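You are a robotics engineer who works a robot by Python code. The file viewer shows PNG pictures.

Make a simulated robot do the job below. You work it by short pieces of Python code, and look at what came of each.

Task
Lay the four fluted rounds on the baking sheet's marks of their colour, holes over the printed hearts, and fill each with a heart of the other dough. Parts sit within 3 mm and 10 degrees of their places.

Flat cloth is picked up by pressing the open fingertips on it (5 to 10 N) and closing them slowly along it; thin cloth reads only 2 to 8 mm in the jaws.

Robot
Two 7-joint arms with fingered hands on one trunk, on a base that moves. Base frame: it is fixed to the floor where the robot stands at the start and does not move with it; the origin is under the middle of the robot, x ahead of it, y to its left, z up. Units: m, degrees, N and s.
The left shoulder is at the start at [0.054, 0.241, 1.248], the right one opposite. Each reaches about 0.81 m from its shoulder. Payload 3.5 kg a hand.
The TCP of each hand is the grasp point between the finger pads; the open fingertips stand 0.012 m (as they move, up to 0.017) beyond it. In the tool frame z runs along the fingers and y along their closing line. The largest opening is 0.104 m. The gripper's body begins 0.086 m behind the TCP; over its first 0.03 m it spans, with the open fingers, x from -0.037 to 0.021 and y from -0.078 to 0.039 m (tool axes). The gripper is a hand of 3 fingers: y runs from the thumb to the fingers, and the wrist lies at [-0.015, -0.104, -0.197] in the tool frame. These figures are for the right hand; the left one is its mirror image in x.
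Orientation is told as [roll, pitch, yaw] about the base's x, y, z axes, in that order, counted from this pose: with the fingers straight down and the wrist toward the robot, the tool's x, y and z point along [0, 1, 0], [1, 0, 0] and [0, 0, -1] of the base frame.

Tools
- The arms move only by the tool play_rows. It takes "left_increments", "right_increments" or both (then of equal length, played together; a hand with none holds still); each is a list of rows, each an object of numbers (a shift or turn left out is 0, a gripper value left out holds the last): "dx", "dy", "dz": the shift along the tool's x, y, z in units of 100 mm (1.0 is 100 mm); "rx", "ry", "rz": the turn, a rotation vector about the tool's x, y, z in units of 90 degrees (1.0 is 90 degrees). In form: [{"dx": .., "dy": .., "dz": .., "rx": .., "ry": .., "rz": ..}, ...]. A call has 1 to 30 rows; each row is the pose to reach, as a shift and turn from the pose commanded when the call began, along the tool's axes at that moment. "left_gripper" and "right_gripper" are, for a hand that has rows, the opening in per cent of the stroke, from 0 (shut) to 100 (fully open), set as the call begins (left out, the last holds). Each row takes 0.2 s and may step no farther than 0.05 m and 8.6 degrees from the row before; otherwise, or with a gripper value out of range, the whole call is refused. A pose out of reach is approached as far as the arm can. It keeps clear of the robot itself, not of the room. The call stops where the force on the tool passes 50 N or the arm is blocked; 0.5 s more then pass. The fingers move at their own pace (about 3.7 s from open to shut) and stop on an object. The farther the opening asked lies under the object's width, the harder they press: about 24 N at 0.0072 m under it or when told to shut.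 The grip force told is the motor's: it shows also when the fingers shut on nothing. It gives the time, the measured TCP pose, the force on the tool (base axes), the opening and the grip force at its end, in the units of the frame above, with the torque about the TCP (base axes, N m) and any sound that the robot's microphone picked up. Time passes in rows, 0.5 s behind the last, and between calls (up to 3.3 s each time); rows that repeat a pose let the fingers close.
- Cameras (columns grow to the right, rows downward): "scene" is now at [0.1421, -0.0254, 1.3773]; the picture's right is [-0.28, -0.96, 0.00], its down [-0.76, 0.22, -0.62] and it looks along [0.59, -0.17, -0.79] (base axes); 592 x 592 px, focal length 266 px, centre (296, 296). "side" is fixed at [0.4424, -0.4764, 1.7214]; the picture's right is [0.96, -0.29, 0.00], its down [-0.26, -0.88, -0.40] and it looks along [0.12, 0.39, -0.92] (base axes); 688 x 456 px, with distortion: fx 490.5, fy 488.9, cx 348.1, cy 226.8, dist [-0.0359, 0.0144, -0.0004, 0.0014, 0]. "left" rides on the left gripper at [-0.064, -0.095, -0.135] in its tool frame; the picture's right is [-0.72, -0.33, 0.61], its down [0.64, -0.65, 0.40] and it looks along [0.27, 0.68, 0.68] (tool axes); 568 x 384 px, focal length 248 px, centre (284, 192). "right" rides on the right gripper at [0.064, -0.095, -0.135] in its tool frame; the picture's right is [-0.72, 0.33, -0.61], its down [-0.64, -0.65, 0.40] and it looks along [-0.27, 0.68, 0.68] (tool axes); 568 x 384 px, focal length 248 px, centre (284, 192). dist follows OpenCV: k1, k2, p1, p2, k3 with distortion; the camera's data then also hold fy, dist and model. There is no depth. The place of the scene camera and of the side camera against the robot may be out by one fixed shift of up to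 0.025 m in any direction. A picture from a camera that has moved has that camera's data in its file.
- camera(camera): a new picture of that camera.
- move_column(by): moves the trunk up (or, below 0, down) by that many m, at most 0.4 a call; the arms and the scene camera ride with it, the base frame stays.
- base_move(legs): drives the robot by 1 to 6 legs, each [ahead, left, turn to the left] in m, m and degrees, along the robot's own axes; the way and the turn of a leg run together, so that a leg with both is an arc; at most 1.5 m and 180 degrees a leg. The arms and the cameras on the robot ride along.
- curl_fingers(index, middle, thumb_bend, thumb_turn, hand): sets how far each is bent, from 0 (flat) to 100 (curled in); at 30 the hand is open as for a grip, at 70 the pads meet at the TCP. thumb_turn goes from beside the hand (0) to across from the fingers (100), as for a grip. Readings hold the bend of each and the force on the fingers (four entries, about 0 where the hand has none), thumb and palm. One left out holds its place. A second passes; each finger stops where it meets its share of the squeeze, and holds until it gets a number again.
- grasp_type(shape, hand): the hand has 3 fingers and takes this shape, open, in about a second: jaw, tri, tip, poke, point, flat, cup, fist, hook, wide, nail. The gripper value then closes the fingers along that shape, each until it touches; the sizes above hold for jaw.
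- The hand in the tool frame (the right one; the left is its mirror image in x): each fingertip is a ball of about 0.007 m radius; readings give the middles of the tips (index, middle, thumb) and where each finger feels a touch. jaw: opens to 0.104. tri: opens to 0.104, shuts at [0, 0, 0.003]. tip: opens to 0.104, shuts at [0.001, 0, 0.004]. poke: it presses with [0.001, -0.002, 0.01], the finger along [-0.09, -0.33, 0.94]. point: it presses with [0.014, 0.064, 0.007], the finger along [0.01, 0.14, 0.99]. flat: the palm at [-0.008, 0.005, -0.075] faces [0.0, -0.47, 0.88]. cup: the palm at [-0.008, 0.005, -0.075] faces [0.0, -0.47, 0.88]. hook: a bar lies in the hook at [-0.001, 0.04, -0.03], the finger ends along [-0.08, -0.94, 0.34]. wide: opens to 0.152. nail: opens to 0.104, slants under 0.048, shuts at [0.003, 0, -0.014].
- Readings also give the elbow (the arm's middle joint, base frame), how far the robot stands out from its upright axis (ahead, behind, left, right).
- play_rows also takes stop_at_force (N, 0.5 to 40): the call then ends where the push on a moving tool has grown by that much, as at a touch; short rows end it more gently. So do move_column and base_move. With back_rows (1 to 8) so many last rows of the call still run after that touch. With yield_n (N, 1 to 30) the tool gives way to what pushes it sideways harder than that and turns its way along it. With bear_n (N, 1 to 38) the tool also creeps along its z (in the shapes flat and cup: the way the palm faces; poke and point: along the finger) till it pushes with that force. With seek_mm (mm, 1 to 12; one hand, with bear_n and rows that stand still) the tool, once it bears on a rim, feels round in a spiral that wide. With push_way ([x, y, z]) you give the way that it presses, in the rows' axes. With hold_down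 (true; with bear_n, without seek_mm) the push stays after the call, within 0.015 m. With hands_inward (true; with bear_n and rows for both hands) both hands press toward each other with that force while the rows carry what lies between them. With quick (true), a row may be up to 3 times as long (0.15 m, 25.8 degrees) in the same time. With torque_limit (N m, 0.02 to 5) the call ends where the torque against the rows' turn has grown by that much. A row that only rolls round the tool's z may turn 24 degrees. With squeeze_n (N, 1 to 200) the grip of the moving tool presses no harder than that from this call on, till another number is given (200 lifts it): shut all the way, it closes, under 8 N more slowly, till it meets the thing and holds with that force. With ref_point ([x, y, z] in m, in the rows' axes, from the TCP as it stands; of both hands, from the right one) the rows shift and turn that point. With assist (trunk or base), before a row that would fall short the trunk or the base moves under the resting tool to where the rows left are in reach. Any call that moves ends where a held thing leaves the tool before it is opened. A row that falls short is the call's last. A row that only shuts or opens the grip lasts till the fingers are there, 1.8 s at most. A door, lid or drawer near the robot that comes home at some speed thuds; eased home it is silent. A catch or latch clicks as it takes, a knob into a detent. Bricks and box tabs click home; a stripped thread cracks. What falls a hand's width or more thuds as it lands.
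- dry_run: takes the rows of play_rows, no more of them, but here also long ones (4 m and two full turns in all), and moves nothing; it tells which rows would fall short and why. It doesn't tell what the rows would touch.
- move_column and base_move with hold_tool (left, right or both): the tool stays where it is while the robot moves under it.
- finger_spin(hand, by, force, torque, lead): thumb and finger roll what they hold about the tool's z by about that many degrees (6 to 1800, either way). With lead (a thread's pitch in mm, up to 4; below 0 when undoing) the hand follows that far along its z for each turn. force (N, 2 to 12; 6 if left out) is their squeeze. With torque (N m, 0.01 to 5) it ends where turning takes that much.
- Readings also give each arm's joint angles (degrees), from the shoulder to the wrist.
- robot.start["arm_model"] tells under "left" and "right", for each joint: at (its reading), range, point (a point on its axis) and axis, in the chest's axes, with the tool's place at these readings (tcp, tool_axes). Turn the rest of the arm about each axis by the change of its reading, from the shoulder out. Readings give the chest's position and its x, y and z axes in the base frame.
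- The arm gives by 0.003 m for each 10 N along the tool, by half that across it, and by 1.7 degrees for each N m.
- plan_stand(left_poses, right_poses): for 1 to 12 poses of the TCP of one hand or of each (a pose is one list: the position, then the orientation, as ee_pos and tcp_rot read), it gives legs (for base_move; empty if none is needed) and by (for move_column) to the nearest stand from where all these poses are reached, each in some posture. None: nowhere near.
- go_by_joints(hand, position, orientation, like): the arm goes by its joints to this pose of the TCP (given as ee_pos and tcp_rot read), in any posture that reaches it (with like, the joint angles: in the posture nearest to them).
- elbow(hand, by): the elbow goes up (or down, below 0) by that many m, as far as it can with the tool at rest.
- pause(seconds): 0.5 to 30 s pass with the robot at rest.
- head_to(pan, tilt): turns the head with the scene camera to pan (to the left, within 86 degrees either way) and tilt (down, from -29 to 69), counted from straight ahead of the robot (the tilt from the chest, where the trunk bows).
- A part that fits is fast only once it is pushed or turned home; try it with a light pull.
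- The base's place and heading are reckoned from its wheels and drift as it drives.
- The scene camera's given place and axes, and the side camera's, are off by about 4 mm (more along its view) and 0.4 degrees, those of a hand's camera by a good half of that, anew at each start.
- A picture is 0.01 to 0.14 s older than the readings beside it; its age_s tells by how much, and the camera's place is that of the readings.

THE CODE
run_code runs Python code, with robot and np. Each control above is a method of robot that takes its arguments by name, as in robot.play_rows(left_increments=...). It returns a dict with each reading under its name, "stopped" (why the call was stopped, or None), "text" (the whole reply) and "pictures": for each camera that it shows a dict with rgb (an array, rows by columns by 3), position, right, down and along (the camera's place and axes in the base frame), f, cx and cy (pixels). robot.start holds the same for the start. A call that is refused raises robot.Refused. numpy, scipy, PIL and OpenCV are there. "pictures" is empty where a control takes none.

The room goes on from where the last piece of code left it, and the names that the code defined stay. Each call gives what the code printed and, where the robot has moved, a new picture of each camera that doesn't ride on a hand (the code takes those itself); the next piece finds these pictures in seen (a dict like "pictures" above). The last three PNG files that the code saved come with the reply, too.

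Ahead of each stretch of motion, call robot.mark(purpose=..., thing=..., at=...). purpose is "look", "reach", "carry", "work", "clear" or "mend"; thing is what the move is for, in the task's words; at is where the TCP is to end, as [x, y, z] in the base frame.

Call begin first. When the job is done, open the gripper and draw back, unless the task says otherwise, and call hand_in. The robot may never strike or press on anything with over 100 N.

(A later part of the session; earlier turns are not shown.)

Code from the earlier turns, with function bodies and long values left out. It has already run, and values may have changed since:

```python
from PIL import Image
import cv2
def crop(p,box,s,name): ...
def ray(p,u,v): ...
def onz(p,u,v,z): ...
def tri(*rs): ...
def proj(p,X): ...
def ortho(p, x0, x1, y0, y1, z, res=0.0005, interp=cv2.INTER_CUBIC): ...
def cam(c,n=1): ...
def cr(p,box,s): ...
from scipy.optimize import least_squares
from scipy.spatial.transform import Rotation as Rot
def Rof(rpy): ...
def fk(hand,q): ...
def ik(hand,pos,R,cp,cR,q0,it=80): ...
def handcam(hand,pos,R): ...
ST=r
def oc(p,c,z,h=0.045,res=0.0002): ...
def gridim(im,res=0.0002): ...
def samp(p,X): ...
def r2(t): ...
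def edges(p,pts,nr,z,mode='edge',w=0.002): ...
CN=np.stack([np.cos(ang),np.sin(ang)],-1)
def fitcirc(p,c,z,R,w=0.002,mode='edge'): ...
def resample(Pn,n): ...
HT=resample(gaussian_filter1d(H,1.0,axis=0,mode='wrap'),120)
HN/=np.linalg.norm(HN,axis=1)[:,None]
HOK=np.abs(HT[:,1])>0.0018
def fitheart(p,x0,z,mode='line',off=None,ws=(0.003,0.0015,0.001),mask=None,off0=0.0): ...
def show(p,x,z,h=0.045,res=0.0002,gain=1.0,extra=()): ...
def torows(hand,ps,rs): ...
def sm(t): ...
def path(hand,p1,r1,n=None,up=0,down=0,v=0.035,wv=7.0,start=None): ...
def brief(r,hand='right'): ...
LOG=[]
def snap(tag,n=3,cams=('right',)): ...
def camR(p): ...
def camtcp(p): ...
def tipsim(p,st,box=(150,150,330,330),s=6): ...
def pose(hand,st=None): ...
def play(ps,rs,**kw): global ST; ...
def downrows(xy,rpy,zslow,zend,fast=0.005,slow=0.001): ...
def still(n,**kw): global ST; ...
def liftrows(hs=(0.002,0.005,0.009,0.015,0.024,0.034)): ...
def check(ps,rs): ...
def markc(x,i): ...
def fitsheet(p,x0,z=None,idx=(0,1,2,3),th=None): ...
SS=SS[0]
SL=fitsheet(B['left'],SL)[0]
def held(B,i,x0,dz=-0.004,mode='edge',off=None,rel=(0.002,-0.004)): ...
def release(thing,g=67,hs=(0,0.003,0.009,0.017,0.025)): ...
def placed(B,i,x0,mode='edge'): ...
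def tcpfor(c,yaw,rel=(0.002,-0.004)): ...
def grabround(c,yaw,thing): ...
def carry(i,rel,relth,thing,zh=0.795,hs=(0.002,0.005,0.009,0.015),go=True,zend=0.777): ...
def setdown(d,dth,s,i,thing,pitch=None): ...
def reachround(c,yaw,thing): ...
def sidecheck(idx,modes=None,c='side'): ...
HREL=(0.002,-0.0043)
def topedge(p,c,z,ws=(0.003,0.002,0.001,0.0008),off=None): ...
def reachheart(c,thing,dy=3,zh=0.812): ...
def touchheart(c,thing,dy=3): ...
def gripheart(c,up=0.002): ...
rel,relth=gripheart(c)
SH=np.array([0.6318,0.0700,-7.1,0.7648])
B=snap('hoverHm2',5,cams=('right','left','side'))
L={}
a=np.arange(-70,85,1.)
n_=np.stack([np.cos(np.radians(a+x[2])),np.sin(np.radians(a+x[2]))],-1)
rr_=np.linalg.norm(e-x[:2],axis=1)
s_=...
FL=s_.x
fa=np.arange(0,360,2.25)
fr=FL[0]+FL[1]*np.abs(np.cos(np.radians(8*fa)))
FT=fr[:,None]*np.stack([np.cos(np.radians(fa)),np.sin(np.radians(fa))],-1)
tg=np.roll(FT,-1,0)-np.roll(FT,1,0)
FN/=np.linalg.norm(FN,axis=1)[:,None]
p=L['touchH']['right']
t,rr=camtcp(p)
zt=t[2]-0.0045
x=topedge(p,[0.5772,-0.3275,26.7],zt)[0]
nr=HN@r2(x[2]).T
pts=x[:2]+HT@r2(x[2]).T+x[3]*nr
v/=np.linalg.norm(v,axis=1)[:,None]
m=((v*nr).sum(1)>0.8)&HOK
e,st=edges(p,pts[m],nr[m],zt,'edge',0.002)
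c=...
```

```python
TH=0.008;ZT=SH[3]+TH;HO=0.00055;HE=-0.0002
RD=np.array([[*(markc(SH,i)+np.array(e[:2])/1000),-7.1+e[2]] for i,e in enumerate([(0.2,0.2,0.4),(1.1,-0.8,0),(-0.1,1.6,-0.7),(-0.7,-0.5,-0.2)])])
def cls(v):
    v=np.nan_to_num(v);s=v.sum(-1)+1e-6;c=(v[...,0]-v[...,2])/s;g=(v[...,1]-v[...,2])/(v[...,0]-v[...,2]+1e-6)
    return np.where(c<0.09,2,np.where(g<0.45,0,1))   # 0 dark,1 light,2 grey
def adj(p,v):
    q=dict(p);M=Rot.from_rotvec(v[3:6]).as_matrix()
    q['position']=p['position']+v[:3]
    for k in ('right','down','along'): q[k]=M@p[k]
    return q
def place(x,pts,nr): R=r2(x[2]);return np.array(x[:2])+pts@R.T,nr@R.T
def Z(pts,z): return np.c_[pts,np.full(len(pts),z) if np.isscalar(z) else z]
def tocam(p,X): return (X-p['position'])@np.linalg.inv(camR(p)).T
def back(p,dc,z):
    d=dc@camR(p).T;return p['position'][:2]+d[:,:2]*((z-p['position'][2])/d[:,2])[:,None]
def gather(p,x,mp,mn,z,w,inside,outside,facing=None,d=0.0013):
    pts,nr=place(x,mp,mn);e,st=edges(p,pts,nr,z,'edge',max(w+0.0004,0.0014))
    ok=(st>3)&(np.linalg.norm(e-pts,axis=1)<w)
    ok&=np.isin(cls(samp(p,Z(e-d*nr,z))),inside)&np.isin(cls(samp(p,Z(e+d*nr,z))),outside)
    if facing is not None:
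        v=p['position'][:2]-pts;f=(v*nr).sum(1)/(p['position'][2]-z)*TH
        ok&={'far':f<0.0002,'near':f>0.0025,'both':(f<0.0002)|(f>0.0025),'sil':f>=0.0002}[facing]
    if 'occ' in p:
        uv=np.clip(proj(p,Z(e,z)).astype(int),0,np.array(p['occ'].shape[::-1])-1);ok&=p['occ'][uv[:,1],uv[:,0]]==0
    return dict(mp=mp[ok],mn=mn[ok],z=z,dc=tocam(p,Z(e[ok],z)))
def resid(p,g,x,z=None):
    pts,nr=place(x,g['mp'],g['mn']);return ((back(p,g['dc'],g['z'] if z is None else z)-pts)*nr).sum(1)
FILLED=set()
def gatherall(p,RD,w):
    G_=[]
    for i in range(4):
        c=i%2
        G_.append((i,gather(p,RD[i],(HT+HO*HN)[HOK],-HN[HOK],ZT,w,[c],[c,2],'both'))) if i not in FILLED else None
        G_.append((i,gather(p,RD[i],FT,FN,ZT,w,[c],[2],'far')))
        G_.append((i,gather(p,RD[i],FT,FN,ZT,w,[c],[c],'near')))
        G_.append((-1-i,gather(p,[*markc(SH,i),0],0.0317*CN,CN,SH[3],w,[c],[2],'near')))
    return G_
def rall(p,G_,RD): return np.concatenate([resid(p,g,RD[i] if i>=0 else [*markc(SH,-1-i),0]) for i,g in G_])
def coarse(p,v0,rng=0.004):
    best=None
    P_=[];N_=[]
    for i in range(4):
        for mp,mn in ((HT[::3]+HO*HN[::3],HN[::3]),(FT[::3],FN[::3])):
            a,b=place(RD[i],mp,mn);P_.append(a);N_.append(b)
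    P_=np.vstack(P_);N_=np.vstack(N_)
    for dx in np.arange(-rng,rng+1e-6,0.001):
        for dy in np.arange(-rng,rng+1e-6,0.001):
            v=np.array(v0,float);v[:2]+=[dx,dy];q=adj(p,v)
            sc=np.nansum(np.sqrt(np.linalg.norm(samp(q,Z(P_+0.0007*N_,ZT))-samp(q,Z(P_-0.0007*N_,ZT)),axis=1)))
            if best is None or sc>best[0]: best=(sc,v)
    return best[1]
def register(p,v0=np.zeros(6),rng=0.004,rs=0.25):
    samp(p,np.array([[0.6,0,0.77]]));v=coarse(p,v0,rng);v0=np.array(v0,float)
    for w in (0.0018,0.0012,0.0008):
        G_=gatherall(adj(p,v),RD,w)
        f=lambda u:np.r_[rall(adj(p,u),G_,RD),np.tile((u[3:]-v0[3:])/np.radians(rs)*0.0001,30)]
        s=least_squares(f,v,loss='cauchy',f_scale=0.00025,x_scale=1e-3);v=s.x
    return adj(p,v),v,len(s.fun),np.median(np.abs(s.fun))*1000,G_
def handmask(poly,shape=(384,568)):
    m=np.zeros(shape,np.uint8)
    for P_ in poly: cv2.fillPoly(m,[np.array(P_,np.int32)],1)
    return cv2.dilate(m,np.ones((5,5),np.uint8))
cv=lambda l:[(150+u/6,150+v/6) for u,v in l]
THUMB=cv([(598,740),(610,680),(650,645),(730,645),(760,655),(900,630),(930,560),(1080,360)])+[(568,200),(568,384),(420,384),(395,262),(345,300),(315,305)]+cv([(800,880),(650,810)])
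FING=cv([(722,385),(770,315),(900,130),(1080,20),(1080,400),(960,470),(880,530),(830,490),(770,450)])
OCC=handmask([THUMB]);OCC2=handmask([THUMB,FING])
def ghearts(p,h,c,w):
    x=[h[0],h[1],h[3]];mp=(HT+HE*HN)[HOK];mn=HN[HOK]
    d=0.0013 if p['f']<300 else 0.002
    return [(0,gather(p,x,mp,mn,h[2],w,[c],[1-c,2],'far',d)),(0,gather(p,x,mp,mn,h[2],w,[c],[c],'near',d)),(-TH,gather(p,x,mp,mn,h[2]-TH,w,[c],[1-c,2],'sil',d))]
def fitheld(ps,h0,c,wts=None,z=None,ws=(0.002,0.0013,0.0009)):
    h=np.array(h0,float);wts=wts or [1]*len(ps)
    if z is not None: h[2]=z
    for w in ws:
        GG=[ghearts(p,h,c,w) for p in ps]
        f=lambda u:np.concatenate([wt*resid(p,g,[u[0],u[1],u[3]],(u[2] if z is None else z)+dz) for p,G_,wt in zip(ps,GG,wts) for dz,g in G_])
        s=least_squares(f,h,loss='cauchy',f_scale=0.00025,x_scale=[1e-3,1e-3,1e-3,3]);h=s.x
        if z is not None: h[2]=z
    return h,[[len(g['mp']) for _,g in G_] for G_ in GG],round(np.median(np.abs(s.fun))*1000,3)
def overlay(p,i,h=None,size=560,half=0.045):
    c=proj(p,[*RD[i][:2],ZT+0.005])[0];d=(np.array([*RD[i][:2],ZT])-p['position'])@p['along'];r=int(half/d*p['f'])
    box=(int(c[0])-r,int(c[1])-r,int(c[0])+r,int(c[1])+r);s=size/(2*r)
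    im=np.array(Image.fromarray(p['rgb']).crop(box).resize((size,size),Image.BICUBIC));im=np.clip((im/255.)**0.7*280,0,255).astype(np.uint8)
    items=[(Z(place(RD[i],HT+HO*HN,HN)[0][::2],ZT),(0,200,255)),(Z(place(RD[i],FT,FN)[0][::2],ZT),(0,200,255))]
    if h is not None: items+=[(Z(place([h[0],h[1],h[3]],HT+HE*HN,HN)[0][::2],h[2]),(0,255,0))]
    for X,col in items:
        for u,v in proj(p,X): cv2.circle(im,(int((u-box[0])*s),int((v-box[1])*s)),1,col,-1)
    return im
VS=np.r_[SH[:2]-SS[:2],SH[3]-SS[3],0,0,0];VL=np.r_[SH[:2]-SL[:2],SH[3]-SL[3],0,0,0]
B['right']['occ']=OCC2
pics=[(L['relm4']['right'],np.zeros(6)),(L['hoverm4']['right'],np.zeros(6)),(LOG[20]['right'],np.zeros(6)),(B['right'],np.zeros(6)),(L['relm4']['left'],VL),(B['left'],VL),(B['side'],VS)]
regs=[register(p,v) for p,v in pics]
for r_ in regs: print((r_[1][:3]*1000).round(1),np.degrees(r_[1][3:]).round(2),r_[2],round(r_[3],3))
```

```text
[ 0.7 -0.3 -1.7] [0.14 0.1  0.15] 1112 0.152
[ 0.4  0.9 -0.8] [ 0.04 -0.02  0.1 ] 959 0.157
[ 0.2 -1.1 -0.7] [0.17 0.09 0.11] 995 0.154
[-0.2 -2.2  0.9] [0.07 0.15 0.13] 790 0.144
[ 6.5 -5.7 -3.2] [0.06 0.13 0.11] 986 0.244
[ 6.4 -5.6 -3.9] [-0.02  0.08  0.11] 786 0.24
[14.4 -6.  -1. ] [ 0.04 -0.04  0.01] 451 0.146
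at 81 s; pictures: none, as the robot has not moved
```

```python
for it in range(2):
    vs=np.array([r_[1] for r_ in regs]);RD0=RD.copy()
    def f(u):
        R_=u[:12].reshape(4,3);V=u[12:].reshape(-1,6)
        return np.concatenate([np.r_[(1 if k<4 else 0.6)*rall(adj(pics[k][0],V[k]),regs[k][4],R_),np.tile(V[k][3:]/np.radians(0.25)*0.0001,30)] for k in range(len(pics))])
    s=least_squares(f,np.r_[RD.ravel(),vs.ravel()],loss='cauchy',f_scale=0.00025,x_scale=np.r_[[1e-3,1e-3,3]*4,[1e-3]*vs.size],max_nfev=25)
    RD=s.x[:12].reshape(4,3)
    regs=[register(p,np.r_[v[:3],0,0,0],rng=0.001) for (p,_),v in zip(pics,s.x[12:].reshape(-1,6))]
for i in range(4): print(i,((RD[i][:2]-markc(SH,i))*1000).round(2),round(RD[i][2]+7.1,2))
for r_ in regs: print((r_[1][:3]*1000).round(1),np.degrees(r_[1][3:]).round(2),r_[2],round(r_[3],3))
VL=np.r_[regs[5][1][:3],0,0,0];VS=np.r_[regs[6][1][:3],0,0,0]
def measure(B,i,rel,relth,dz=-0.0062):
    B['right']['occ']=OCC2
    pr=register(B['right'],rng=0.005);pl=register(B['left'],VL,0.002);pS=register(B['side'],VS,0.001)
    print('reg',[(r_[2],round(r_[3],2)) for r_ in (pr,pl,pS)],(pr[1][:3]*1000).round(1))
    pr,pl,pS=pr[0],pl[0],pS[0];pr['occ']=OCC
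    t,rr=camtcp(pr);h0=[*(t[:2]+r2(rr[2])@rel),t[2]+dz,rr[2]+relth];c=1-i%2
    def rep(n,r_):
        h=r_[0];print(n,'err mm',((h[:2]-RD[i][:2])*1000).round(2),'deg',round(h[3]-RD[i][2],2),'bottom over top',round((h[2]-TH-ZT)*1000,2),'dz',round((h[2]-t[2])*1000,2),r_[1:]);return h
    h=rep('R fixed z',fitheld([pr],h0,c,z=h0[2]));hr=h
    rep('R free',fitheld([pr],h,c));rep('L fixed',fitheld([pl],h,c,z=h[2]))
    try: rep('S fixed',fitheld([pS],h,c,z=h[2]))
    except Exception as e: print('no side')
    h=rep('all',fitheld([pr,pl,pS],h,c,[1,0.5,0.5]))
    Image.fromarray(np.hstack([overlay(p,i,h) for p in (pr,pl,pS)])).save('b.png')
    return h,hr
h,hr=measure(B,1,rel,relth)
```

```text
0 [0.34 0.07] 0.38
1 [ 1.41 -0.59] 0.39
2 [0.29 1.53] -0.53
3 [-0.53 -0.43] -0.02
[ 0.6  0.2 -1.4] [0.02 0.07 0.07] 1118 0.147
[0.1 1.6 0.2] [-0.18  0.01 -0.02] 966 0.152
[ 0.1 -0.7 -0.4] [0.06 0.05 0.04] 996 0.149
[-0.2 -2.1  0.6] [0.03 0.08 0.12] 793 0.101
[ 6.6 -5.7 -3.9] [0.   0.07 0.11] 990 0.236
[ 6.3 -5.7 -4.3] [-0.04  0.04  0.14] 789 0.229
[14.  -6.1 -0.9] [ 0.05 -0.05 -0.04] 449 0.142
reg [(793, np.float64(0.1)), (789, np.float64(0.24)), (451, np.float64(0.15))] [-0.2 -2.1  0.6]
R fixed z err mm [ 0.75 -1.06] deg -1.12 bottom over top 16.32 dz -6.2 ([[47, 24, 27]], np.float64(0.158))
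R free err mm [ 1.4  -1.48] deg -1.02 bottom over top 15.42 dz -7.1 ([[47, 24, 29]], np.float64(0.155))
L fixed err mm [ 0.48 -0.97] deg -0.3 bottom over top 16.32 dz -6.2 ([[37, 30, 21]], np.float64(0.491))
S fixed err mm [ 1.07 -1.44] deg 0.57 bottom over top 16.32 dz -6.2 ([[52, 0, 33]], np.float64(0.405))
all err mm [ 0.97 -1.21] deg -0.93 bottom over top 15.98 dz -6.53 ([[47, 24, 26], [40, 30, 19], [50, 0, 34]], np.float64(0.2))
at 81 s; pictures: b.png
```

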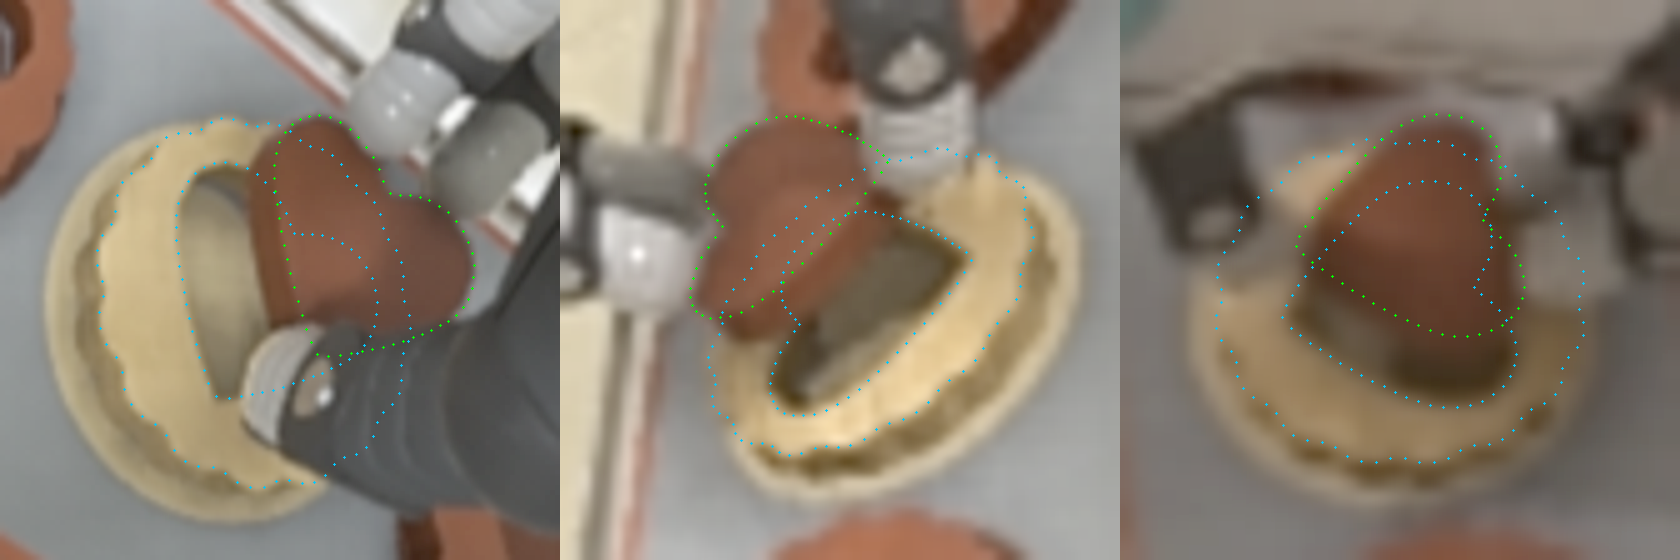

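```python
def approach(h,i,gap=0.002,n=5,rp=None,**kw):
    t,rr=pose('right');d=np.r_[RD[i][:2]-h[:2],ZT+gap-(h[2]-TH)];dr=np.array([0,0,RD[i][2]-h[3]])
    if rp is not None: dr[:2]=np.array(rp)-rr[:2]
    us=np.arange(1,n+1)/n
    ps=[t+np.r_[d[:2]*sm(u/0.8),d[2]*(1-(1-u)**1.5)] for u in us];rs=[rr+dr*sm(u/0.8) for u in us]
    print('move',(d*1000).round(2),dr.round(2));play(ps,rs,**kw)
h[3]+=0.15
approach(h,1,rp=(-0.15,-1.0))
B=snap('nearHm2',5,cams=('right','left','side'));h,hr=measure(B,1,rel,relth,-0.0065)
```

```text
move [ -0.97   1.21 -13.98] [ 0.27 -0.49  0.78]
t 81.8 stopped None
{'ee_pos': [0.6203, 0.0041, 0.7874], 'tcp_rot': [0.0, -1.3, -6.8], 'ft_force': [-0.2, 0.0, -0.7], 'gripper_width': 0.03, 'grasp_force': 3.2, 'finger forces': [1.6, 1.1, 0.1, 0.1, 2.7, 0.1], 'fingertips': [[0.0055, 0.0211, 0.0039], [-0.0105, 0.0224, 0.0042], [-0.0005, -0.0244, 0.0024]], 'joint angles': [28.6, 1.3, -54.5, 105.8, -16.7, -97.0, 57.4]} chest [0.2384, 0.0011, 1.1702]
  > right_touch: [[0.0074, 0.0161, 0.0051], [-0.0107, 0.0156, 0.0048], [-0.0015, -0.018, 0.0042]]
  > right joints allow a turn about the tool's z of: [20.0, -240.0]
camTCP [0.6216 0.0039 0.7885] [ 0.1052 -1.1947 -6.7539]
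reg [(780, np.float64(0.1)), (748, np.float64(0.24)), (421, np.float64(0.11))] [ 0.9 -1.  -0.1]
R fixed z err mm [-0.5   0.56] deg -1.13 bottom over top 1.01 dz -6.5 ([[47, 23, 11]], np.float64(0.251))
R free err mm [-1.    0.84] deg -1.1 bottom over top 1.69 dz -5.81 ([[47, 23, 9]], np.float64(0.231))
L fixed err mm [-0.56  0.59] deg -2.24 bottom over top 1.01 dz -6.5 ([[50, 31, 0]], np.float64(0.163))
S fixed err mm [-0.92  0.33] deg 0.93 bottom over top 1.01 dz -6.5 ([[39, 31, 12]], np.float64(0.199))
all err mm [-0.68  0.47] deg -0.76 bottom over top 1.07 dz -6.43 ([[45, 23, 9], [52, 33, 0], [38, 31, 20]], np.float64(0.154))
at 82 s; pictures: scene, side, b.png
```

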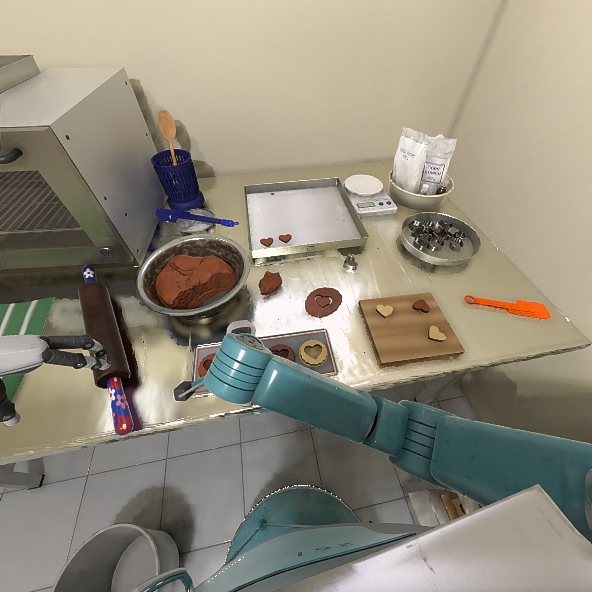

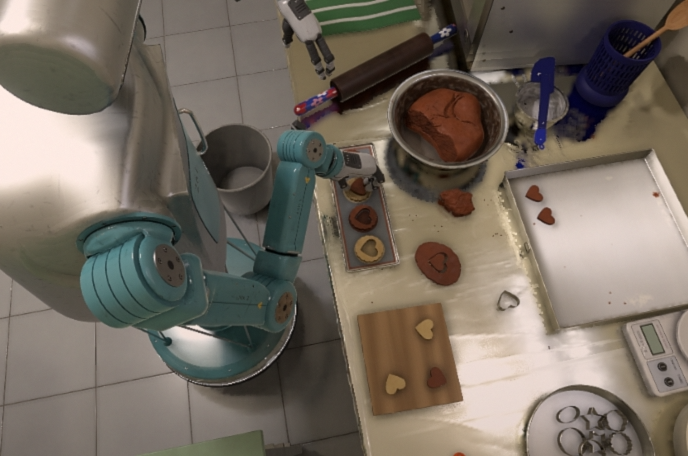

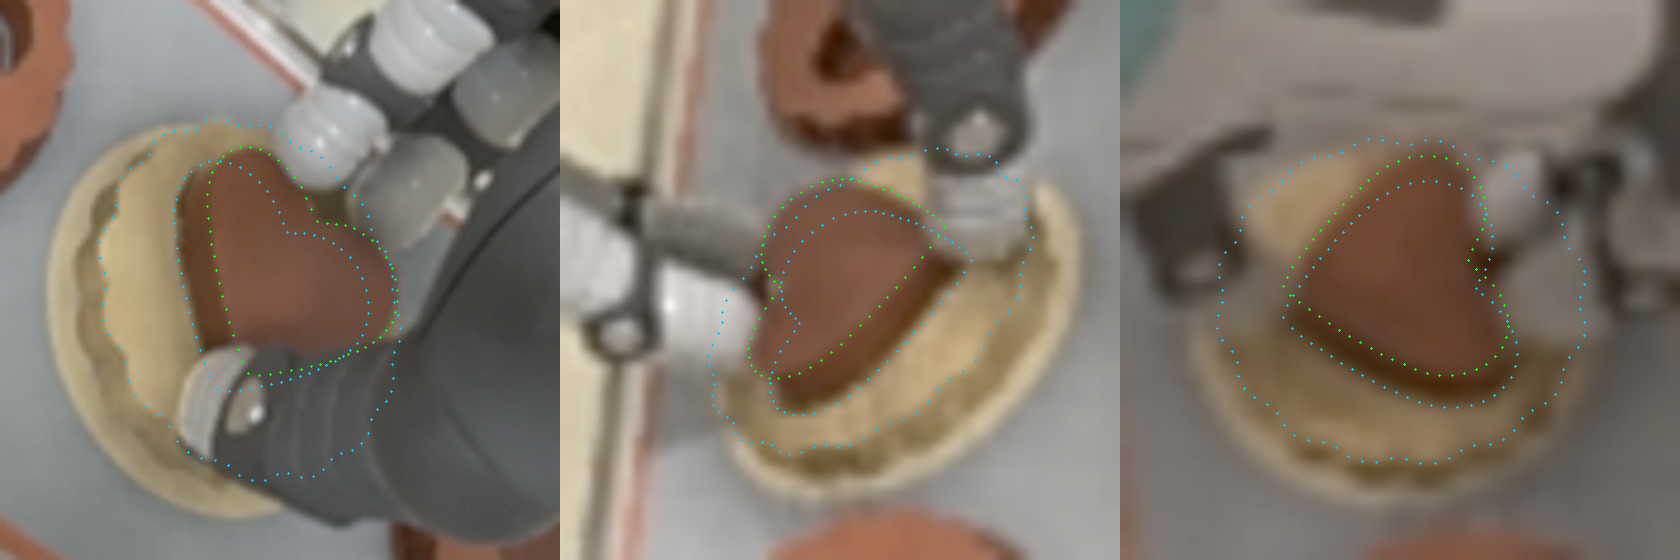

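```python
def insert(err,dth,above,depth=0.0042):
    t,rr=pose('right');d=-np.array(err)/1000
    ps=[t+np.r_[d,0]];zs=np.arange(0.0003,above/1000+depth,0.0007)
    ps+=[t+np.r_[d,-z] for z in zs]
    play(ps,[rr+[0,0,-dth]]*len(ps),stop_at_force=2.0)
insert((-0.6,0.5),-0.55,1.07)
B=snap('inHm2',5,cams=('right','left','side'));h,hr=measure(B,1,rel,relth,-0.0065);Image.fromarray(tipsim(B['right'],ST)).save('a.png')
```

```text
t 83.9 stopped stopped in row 8 (right hand): the force on the tool changed by as much as was asked; the commanded pose now lies on the row's line, as far along as the tool got
{'ee_pos': [0.6225, 0.0034, 0.7852], 'tcp_rot': [0.1, -1.1, -6.3], 'ft_force': [-0.2, 0.1, 0.4], 'gripper_width': 0.0306, 'grasp_force': 3.1, 'finger forces': [1.6, 1.2, 0.1, 0.0, 2.9, 0.0], 'fingertips': [[0.0055, 0.0211, 0.0039], [-0.0105, 0.0224, 0.0042], [-0.0005, -0.0244, 0.0024]], 'joint angles': [28.5, 1.7, -54.4, 105.8, -16.4, -96.4, 57.0]} chest [0.2384, 0.0011, 1.1702]
  > right_touch: [[0.0082, 0.016, 0.0048], [-0.0101, 0.0167, 0.0057], [-0.0012, -0.0182, 0.0067]]
  > right joints allow a turn about the tool's z of: [20.0, -240.0]
  > stopped in row 8 (right hand): the force on the tool changed by as much as was asked; the commanded pose now lies on the row's line, as far along as the tool got
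camTCP [0.6222 0.0033 0.7862] [ 0.0554 -1.1765 -6.3433]
reg [(765, np.float64(0.1)), (740, np.float64(0.25)), (418, np.float64(0.14))] [ 0.7 -1.  -0.2]
R fixed z err mm [ 0.09 -0.3 ] deg -0.07 bottom over top -1.5 dz -6.5 ([[45, 25, 19]], np.float64(0.188))
R free err mm [ 1.16 -0.93] deg -0.02 bottom over top -3.0 dz -7.99 ([[44, 25, 19]], np.float64(0.146))
L fixed err mm [-0.09 -0.44] deg -0.22 bottom over top -1.5 dz -6.5 ([[50, 31, 0]], np.float64(0.198))
S fixed err mm [-0.2   0.15] deg 1.93 bottom over top -1.5 dz -6.5 ([[51, 35, 33]], np.float64(0.264))
all err mm [-0.22 -0.06] deg 0.52 bottom over top -1.08 dz -6.08 ([[45, 25, 19], [52, 29, 0], [47, 35, 32]], np.float64(0.15))
at 84 s; pictures: scene, side, b.png, a.png
```

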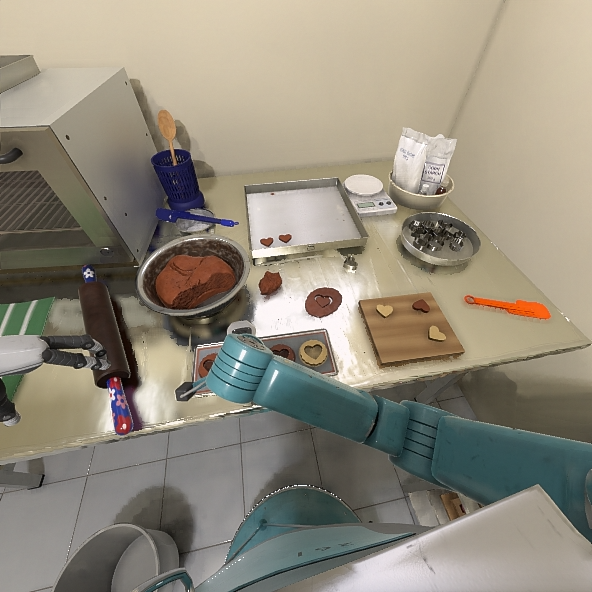

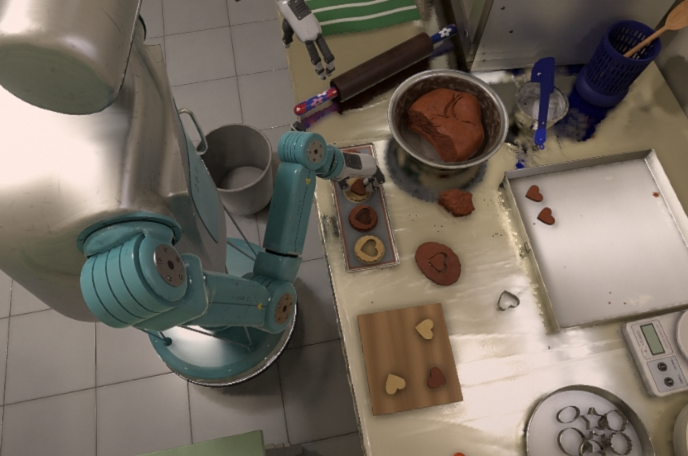

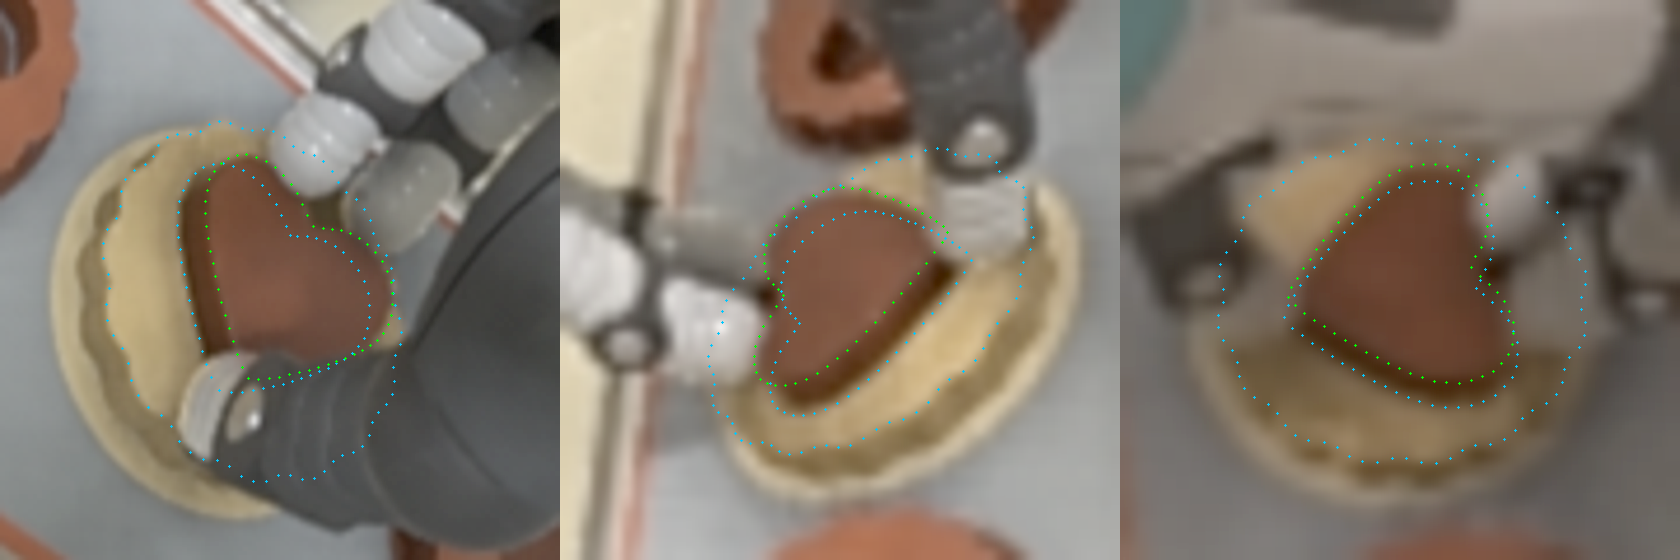

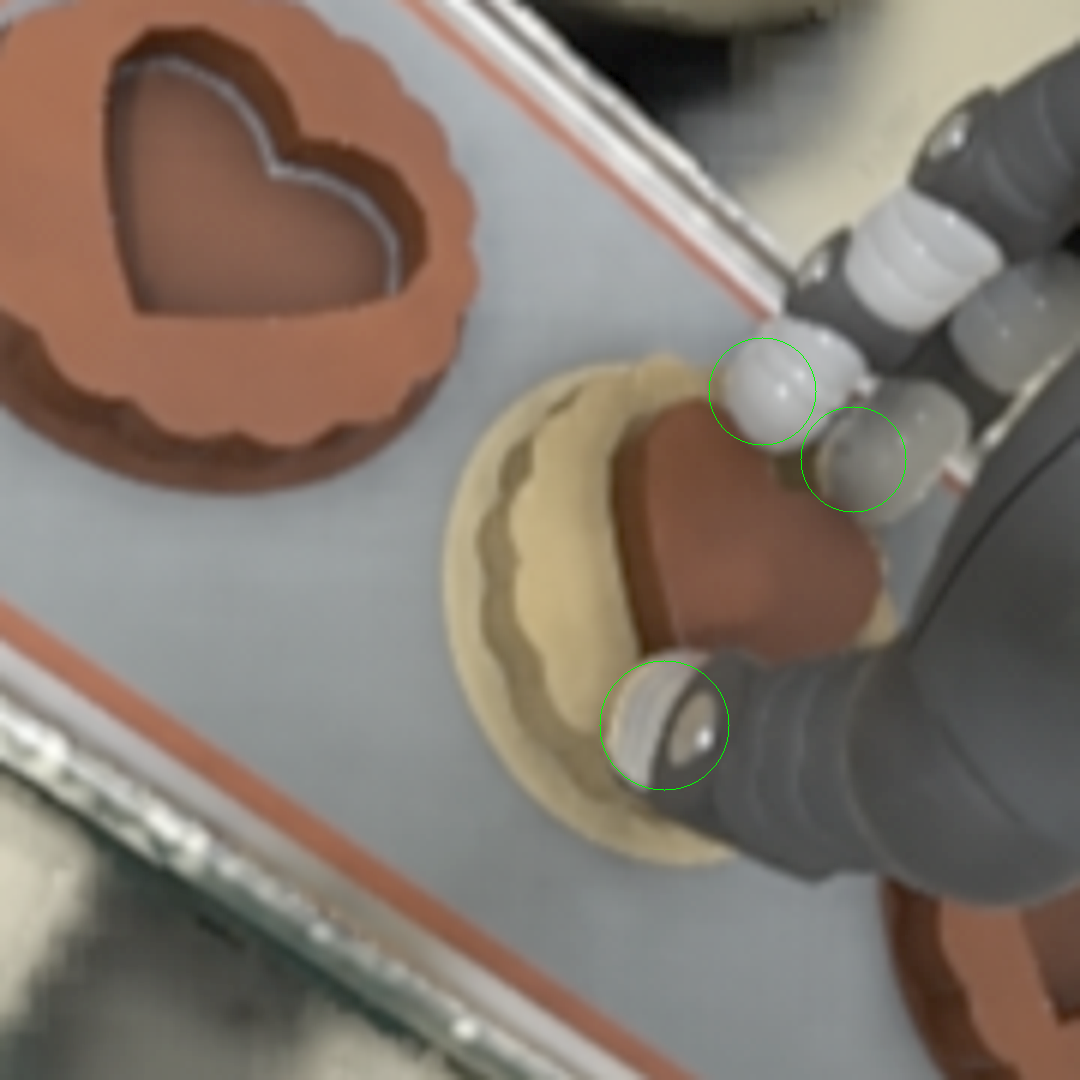

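```python
release('dark heart',g=37,hs=(0.0007,0.0009,0.0012,0.004,0.01,0.018,0.025))
B=snap('relHm2',5,cams=('right','left','side'));Image.fromarray(tipsim(B['right'],ST)).save('a.png');crop(B['left'],(290,60,400,170),8,'b.png')
```

```text
t 86.3 stopped None
{'ee_pos': [0.6214, 0.0025, 0.8111], 'tcp_rot': [0.2, -1.2, -6.3], 'ft_force': [-1.3, 0.4, -0.1], 'gripper_width': 0.0381, 'grasp_force': 0.1, 'finger forces': [0.0, 0.0, 0.0, 0.0, 0.0, 0.0], 'fingertips': [[0.0062, 0.0251, 0.0043], [-0.0109, 0.026, 0.0045], [0.001, -0.0275, 0.0037]], 'joint angles': [29.9, 0.6, -53.3, 108.9, -15.9, -100.7, 54.9]} chest [0.2384, 0.0011, 1.1702]
  > right joints allow a turn about the tool's z of: [20.0, -240.0]
camTCP [0.6219 0.0019 0.8121] [ 0.0188 -1.1649 -6.2294]
at 86 s; pictures: scene, side, a.png, b.png
```

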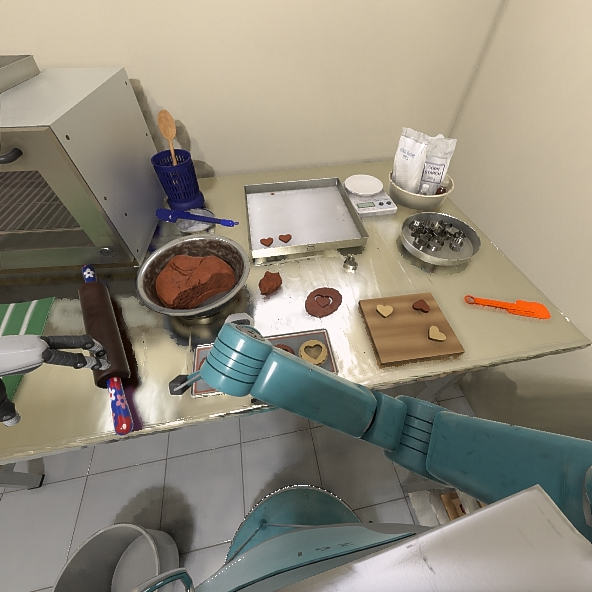

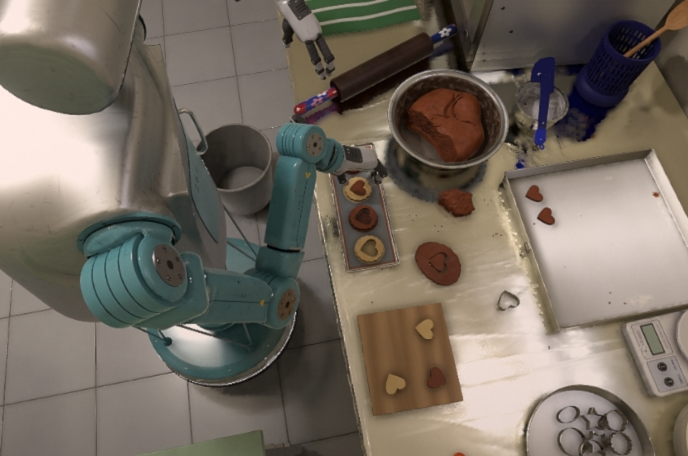

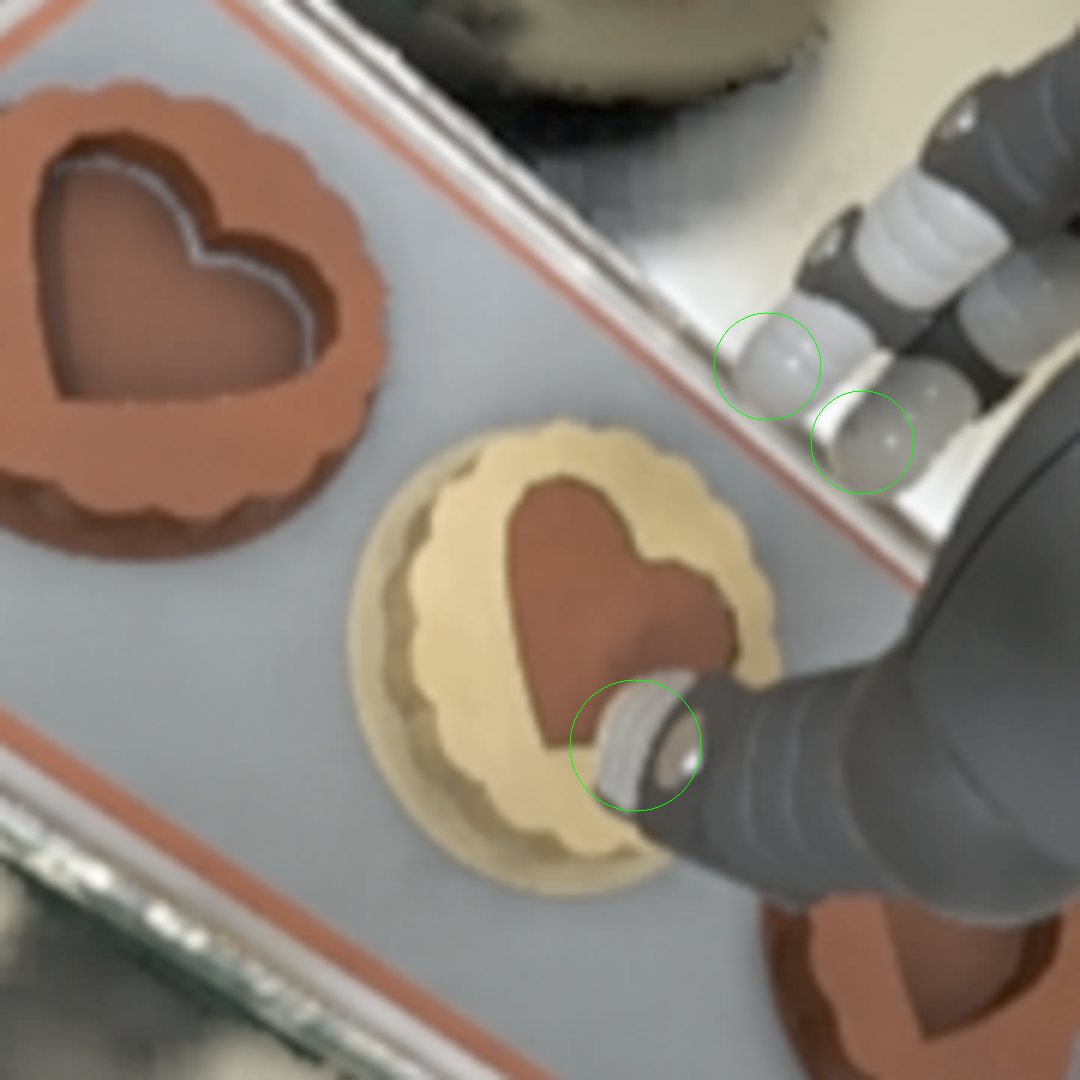

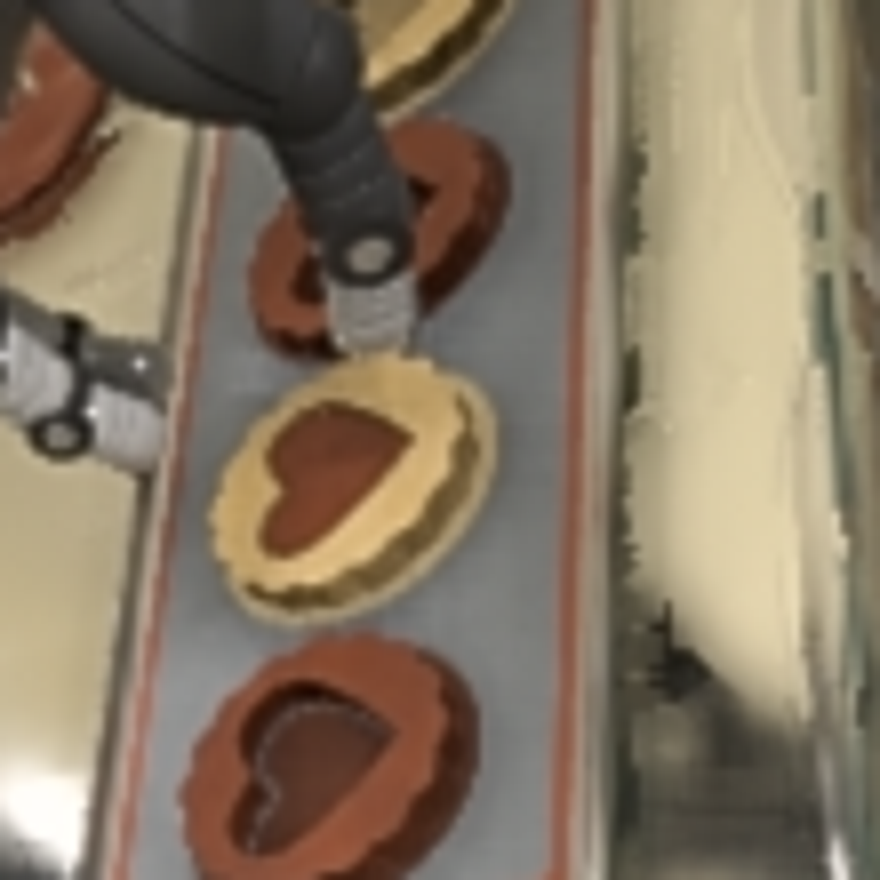

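```python
def after(B,i):
    FILLED.add(i);B['right']['occ']=OCC2
    q,v,n,m,G_=register(B['right'],rng=0.005)
    for it in range(2):
        def f(u):
            R_=RD.copy();R_[i]=u[:3];return np.r_[rall(adj(B['right'],u[3:]),G_,R_),np.tile(u[6:]/np.radians(0.25)*0.0001,30)]
        s=least_squares(f,np.r_[RD[i],v],loss='cauchy',f_scale=0.00025,x_scale=[1e-3,1e-3,3]+[1e-3]*6)
        RD[i]=s.x[:3];v=s.x[3:];G_=gatherall(adj(B['right'],v),RD,0.001)
    print('round',i,((RD[i][:2]-markc(SH,i))*1000).round(2),round(RD[i][2]+7.1,2))
after(B,1)
HREL=(0.0026,-0.004)
c=reachheart((0.6528,-0.339,-23.3),'light heart',dy=0.5)
```

```text
round 1 [ 1.36 -0.67] 0.31
14 [ 0.652  -0.3343]
t 89.7 stopped None
{'ee_pos': [0.653, -0.3341, 0.8112], 'tcp_rot': [-0.1, -1.1, -22.7], 'ft_force': [1.1, -0.5, 0.3], 'gripper_width': 0.0463, 'grasp_force': 0.0, 'finger forces': [0.1, 0.0, 0.1, 0.0, 0.0, 0.1], 'fingertips': [[0.0062, 0.0312, 0.0042], [-0.0106, 0.0314, 0.0043], [-0.0001, -0.0313, 0.0033]], 'joint angles': [13.0, 36.2, -11.0, 120.5, 11.1, -85.8, 45.7]} chest [0.2384, 0.0011, 1.1702]
  > right joints allow a turn about the tool's z of: [200.0, -230.0]
camTCP [ 0.6537 -0.3338  0.8115] [ -0.0484  -1.0886 -22.6109]
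(array([  0.6521,  -0.339 , -23.5942,  -0.0002]), 95, 0.14931565724484142)
at 90 s; pictures: scene, side, a.png, c.png
```

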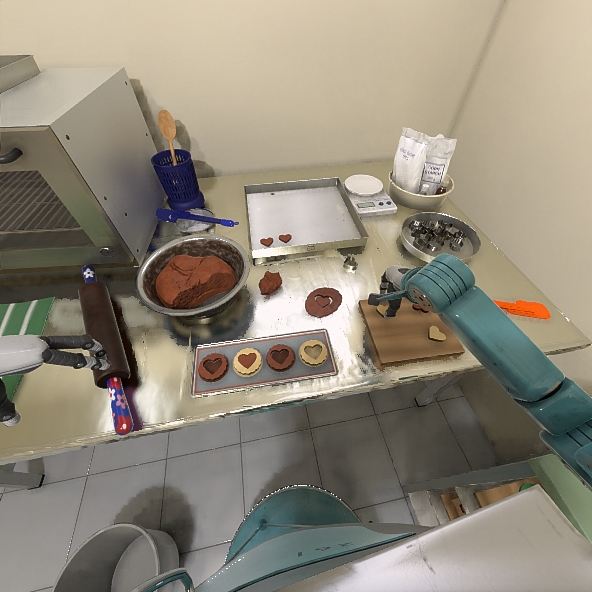

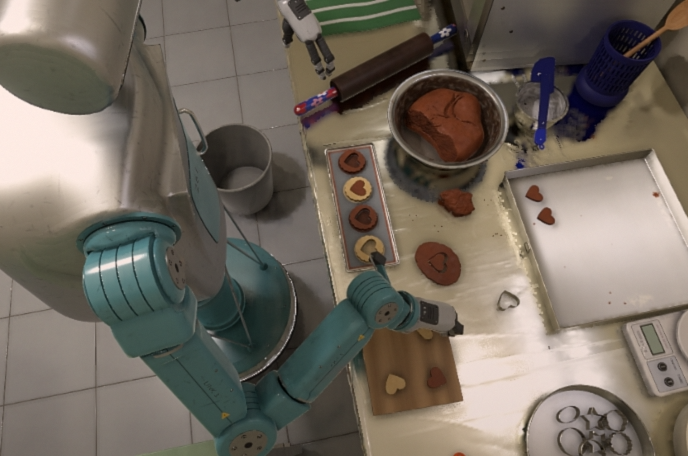

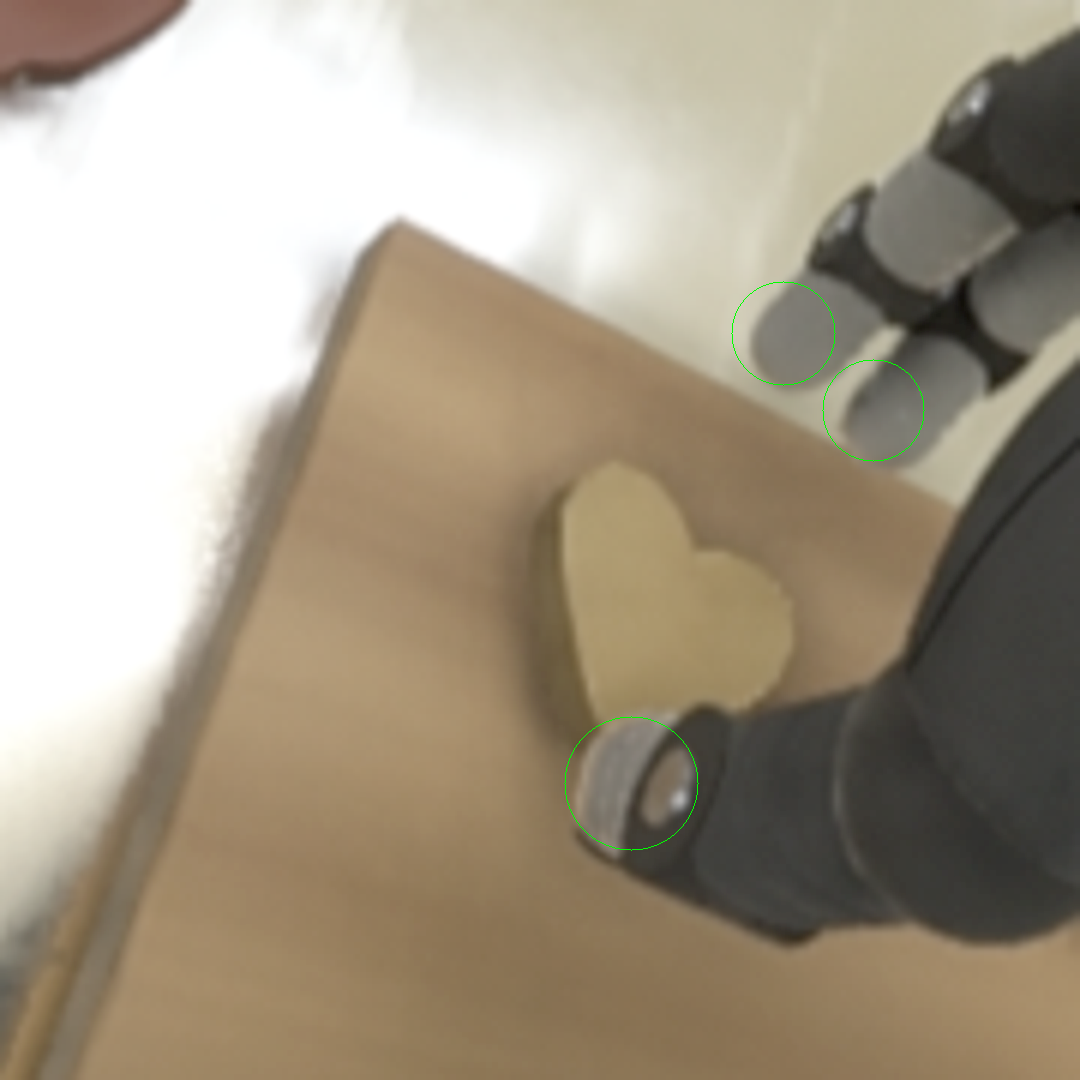

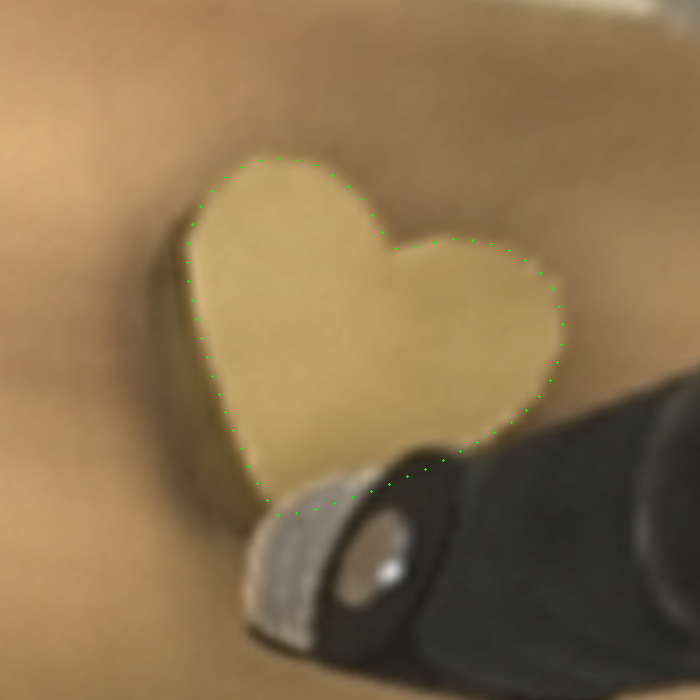

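```python
c=touchheart(c,'light heart',dy=0.5)
rel,relth=gripheart(c,up=0.0024)
```

```text
t 92.7 stopped stopped in row 13 (right hand): the force on the tool changed by as much as was asked; the commanded pose now lies on the row's line, as far along as the tool got
{'ee_pos': [0.651, -0.3346, 0.7887], 'tcp_rot': [-0.1, -0.5, -23.1], 'ft_force': [-0.3, -0.3, 0.5], 'gripper_width': 0.0482, 'grasp_force': 0.0, 'finger forces': [0.1, 0.1, 0.0, 0.2, 0.7, 0.0], 'fingertips': [[0.0062, 0.0312, 0.0042], [-0.0106, 0.0314, 0.0043], [0.0005, -0.0326, 0.002]], 'joint angles': [11.2, 35.2, -11.7, 118.1, 9.2, -82.6, 46.3]} chest [0.2383, 0.0011, 1.1702]
  > right_touch: [-, -, [0.0039, -0.0363, 0.0127]]
  > right joints allow a turn about the tool's z of: [200.0, -230.0]
  > stopped in row 13 (right hand): the force on the tool changed by as much as was asked; the commanded pose now lies on the row's line, as far along as the tool got
camTCP [ 0.6524 -0.3339  0.7887] [ -0.142   -0.5056 -23.0286]
(array([  0.6543,  -0.3398, -23.2703,  -0.    ]), 106, 0.13013808916863576) rel [ 0.0041 -0.0047] -0.2417081461187749
t 93.8 stopped None
{'ee_pos': [0.65, -0.335, 0.7898], 'tcp_rot': [-0.2, -0.6, -23.1], 'ft_force': [-0.1, 0.5, -0.2], 'gripper_width': 0.0298, 'grasp_force': 3.1, 'finger forces': [1.4, 1.2, 0.1, 0.0, 3.2, 0.0], 'fingertips': [[0.0056, 0.0213, 0.0036], [-0.0112, 0.0222, 0.0031], [0.0007, -0.0242, 0.0029]], 'joint angles': [11.4, 35.4, -11.5, 118.2, 9.5, -82.9, 46.2]} chest [0.2383, 0.0011, 1.1702]
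  > left_mean force: [0.34, 0.04, 0.36]
  > right_mean force: [0.08, -0.26, 0.92]
  > right_touch: [[0.0078, 0.0151, 0.0054], [-0.0107, 0.0166, 0.0053], [0.0006, -0.0191, 0.005]]
  > right joints allow a turn about the tool's z of: [200.0, -230.0]
camTCP [ 0.6511 -0.3348  0.7915] [ -0.2534  -0.6894 -23.0471]
(array([  0.6514,  -0.3388, -23.8055,  -0.0001]), 92, 0.18726355913545886) rel [ 0.0018 -0.0036] -0.7583776543844785
at 94 s; pictures: scene, side, a.png, c.png
```

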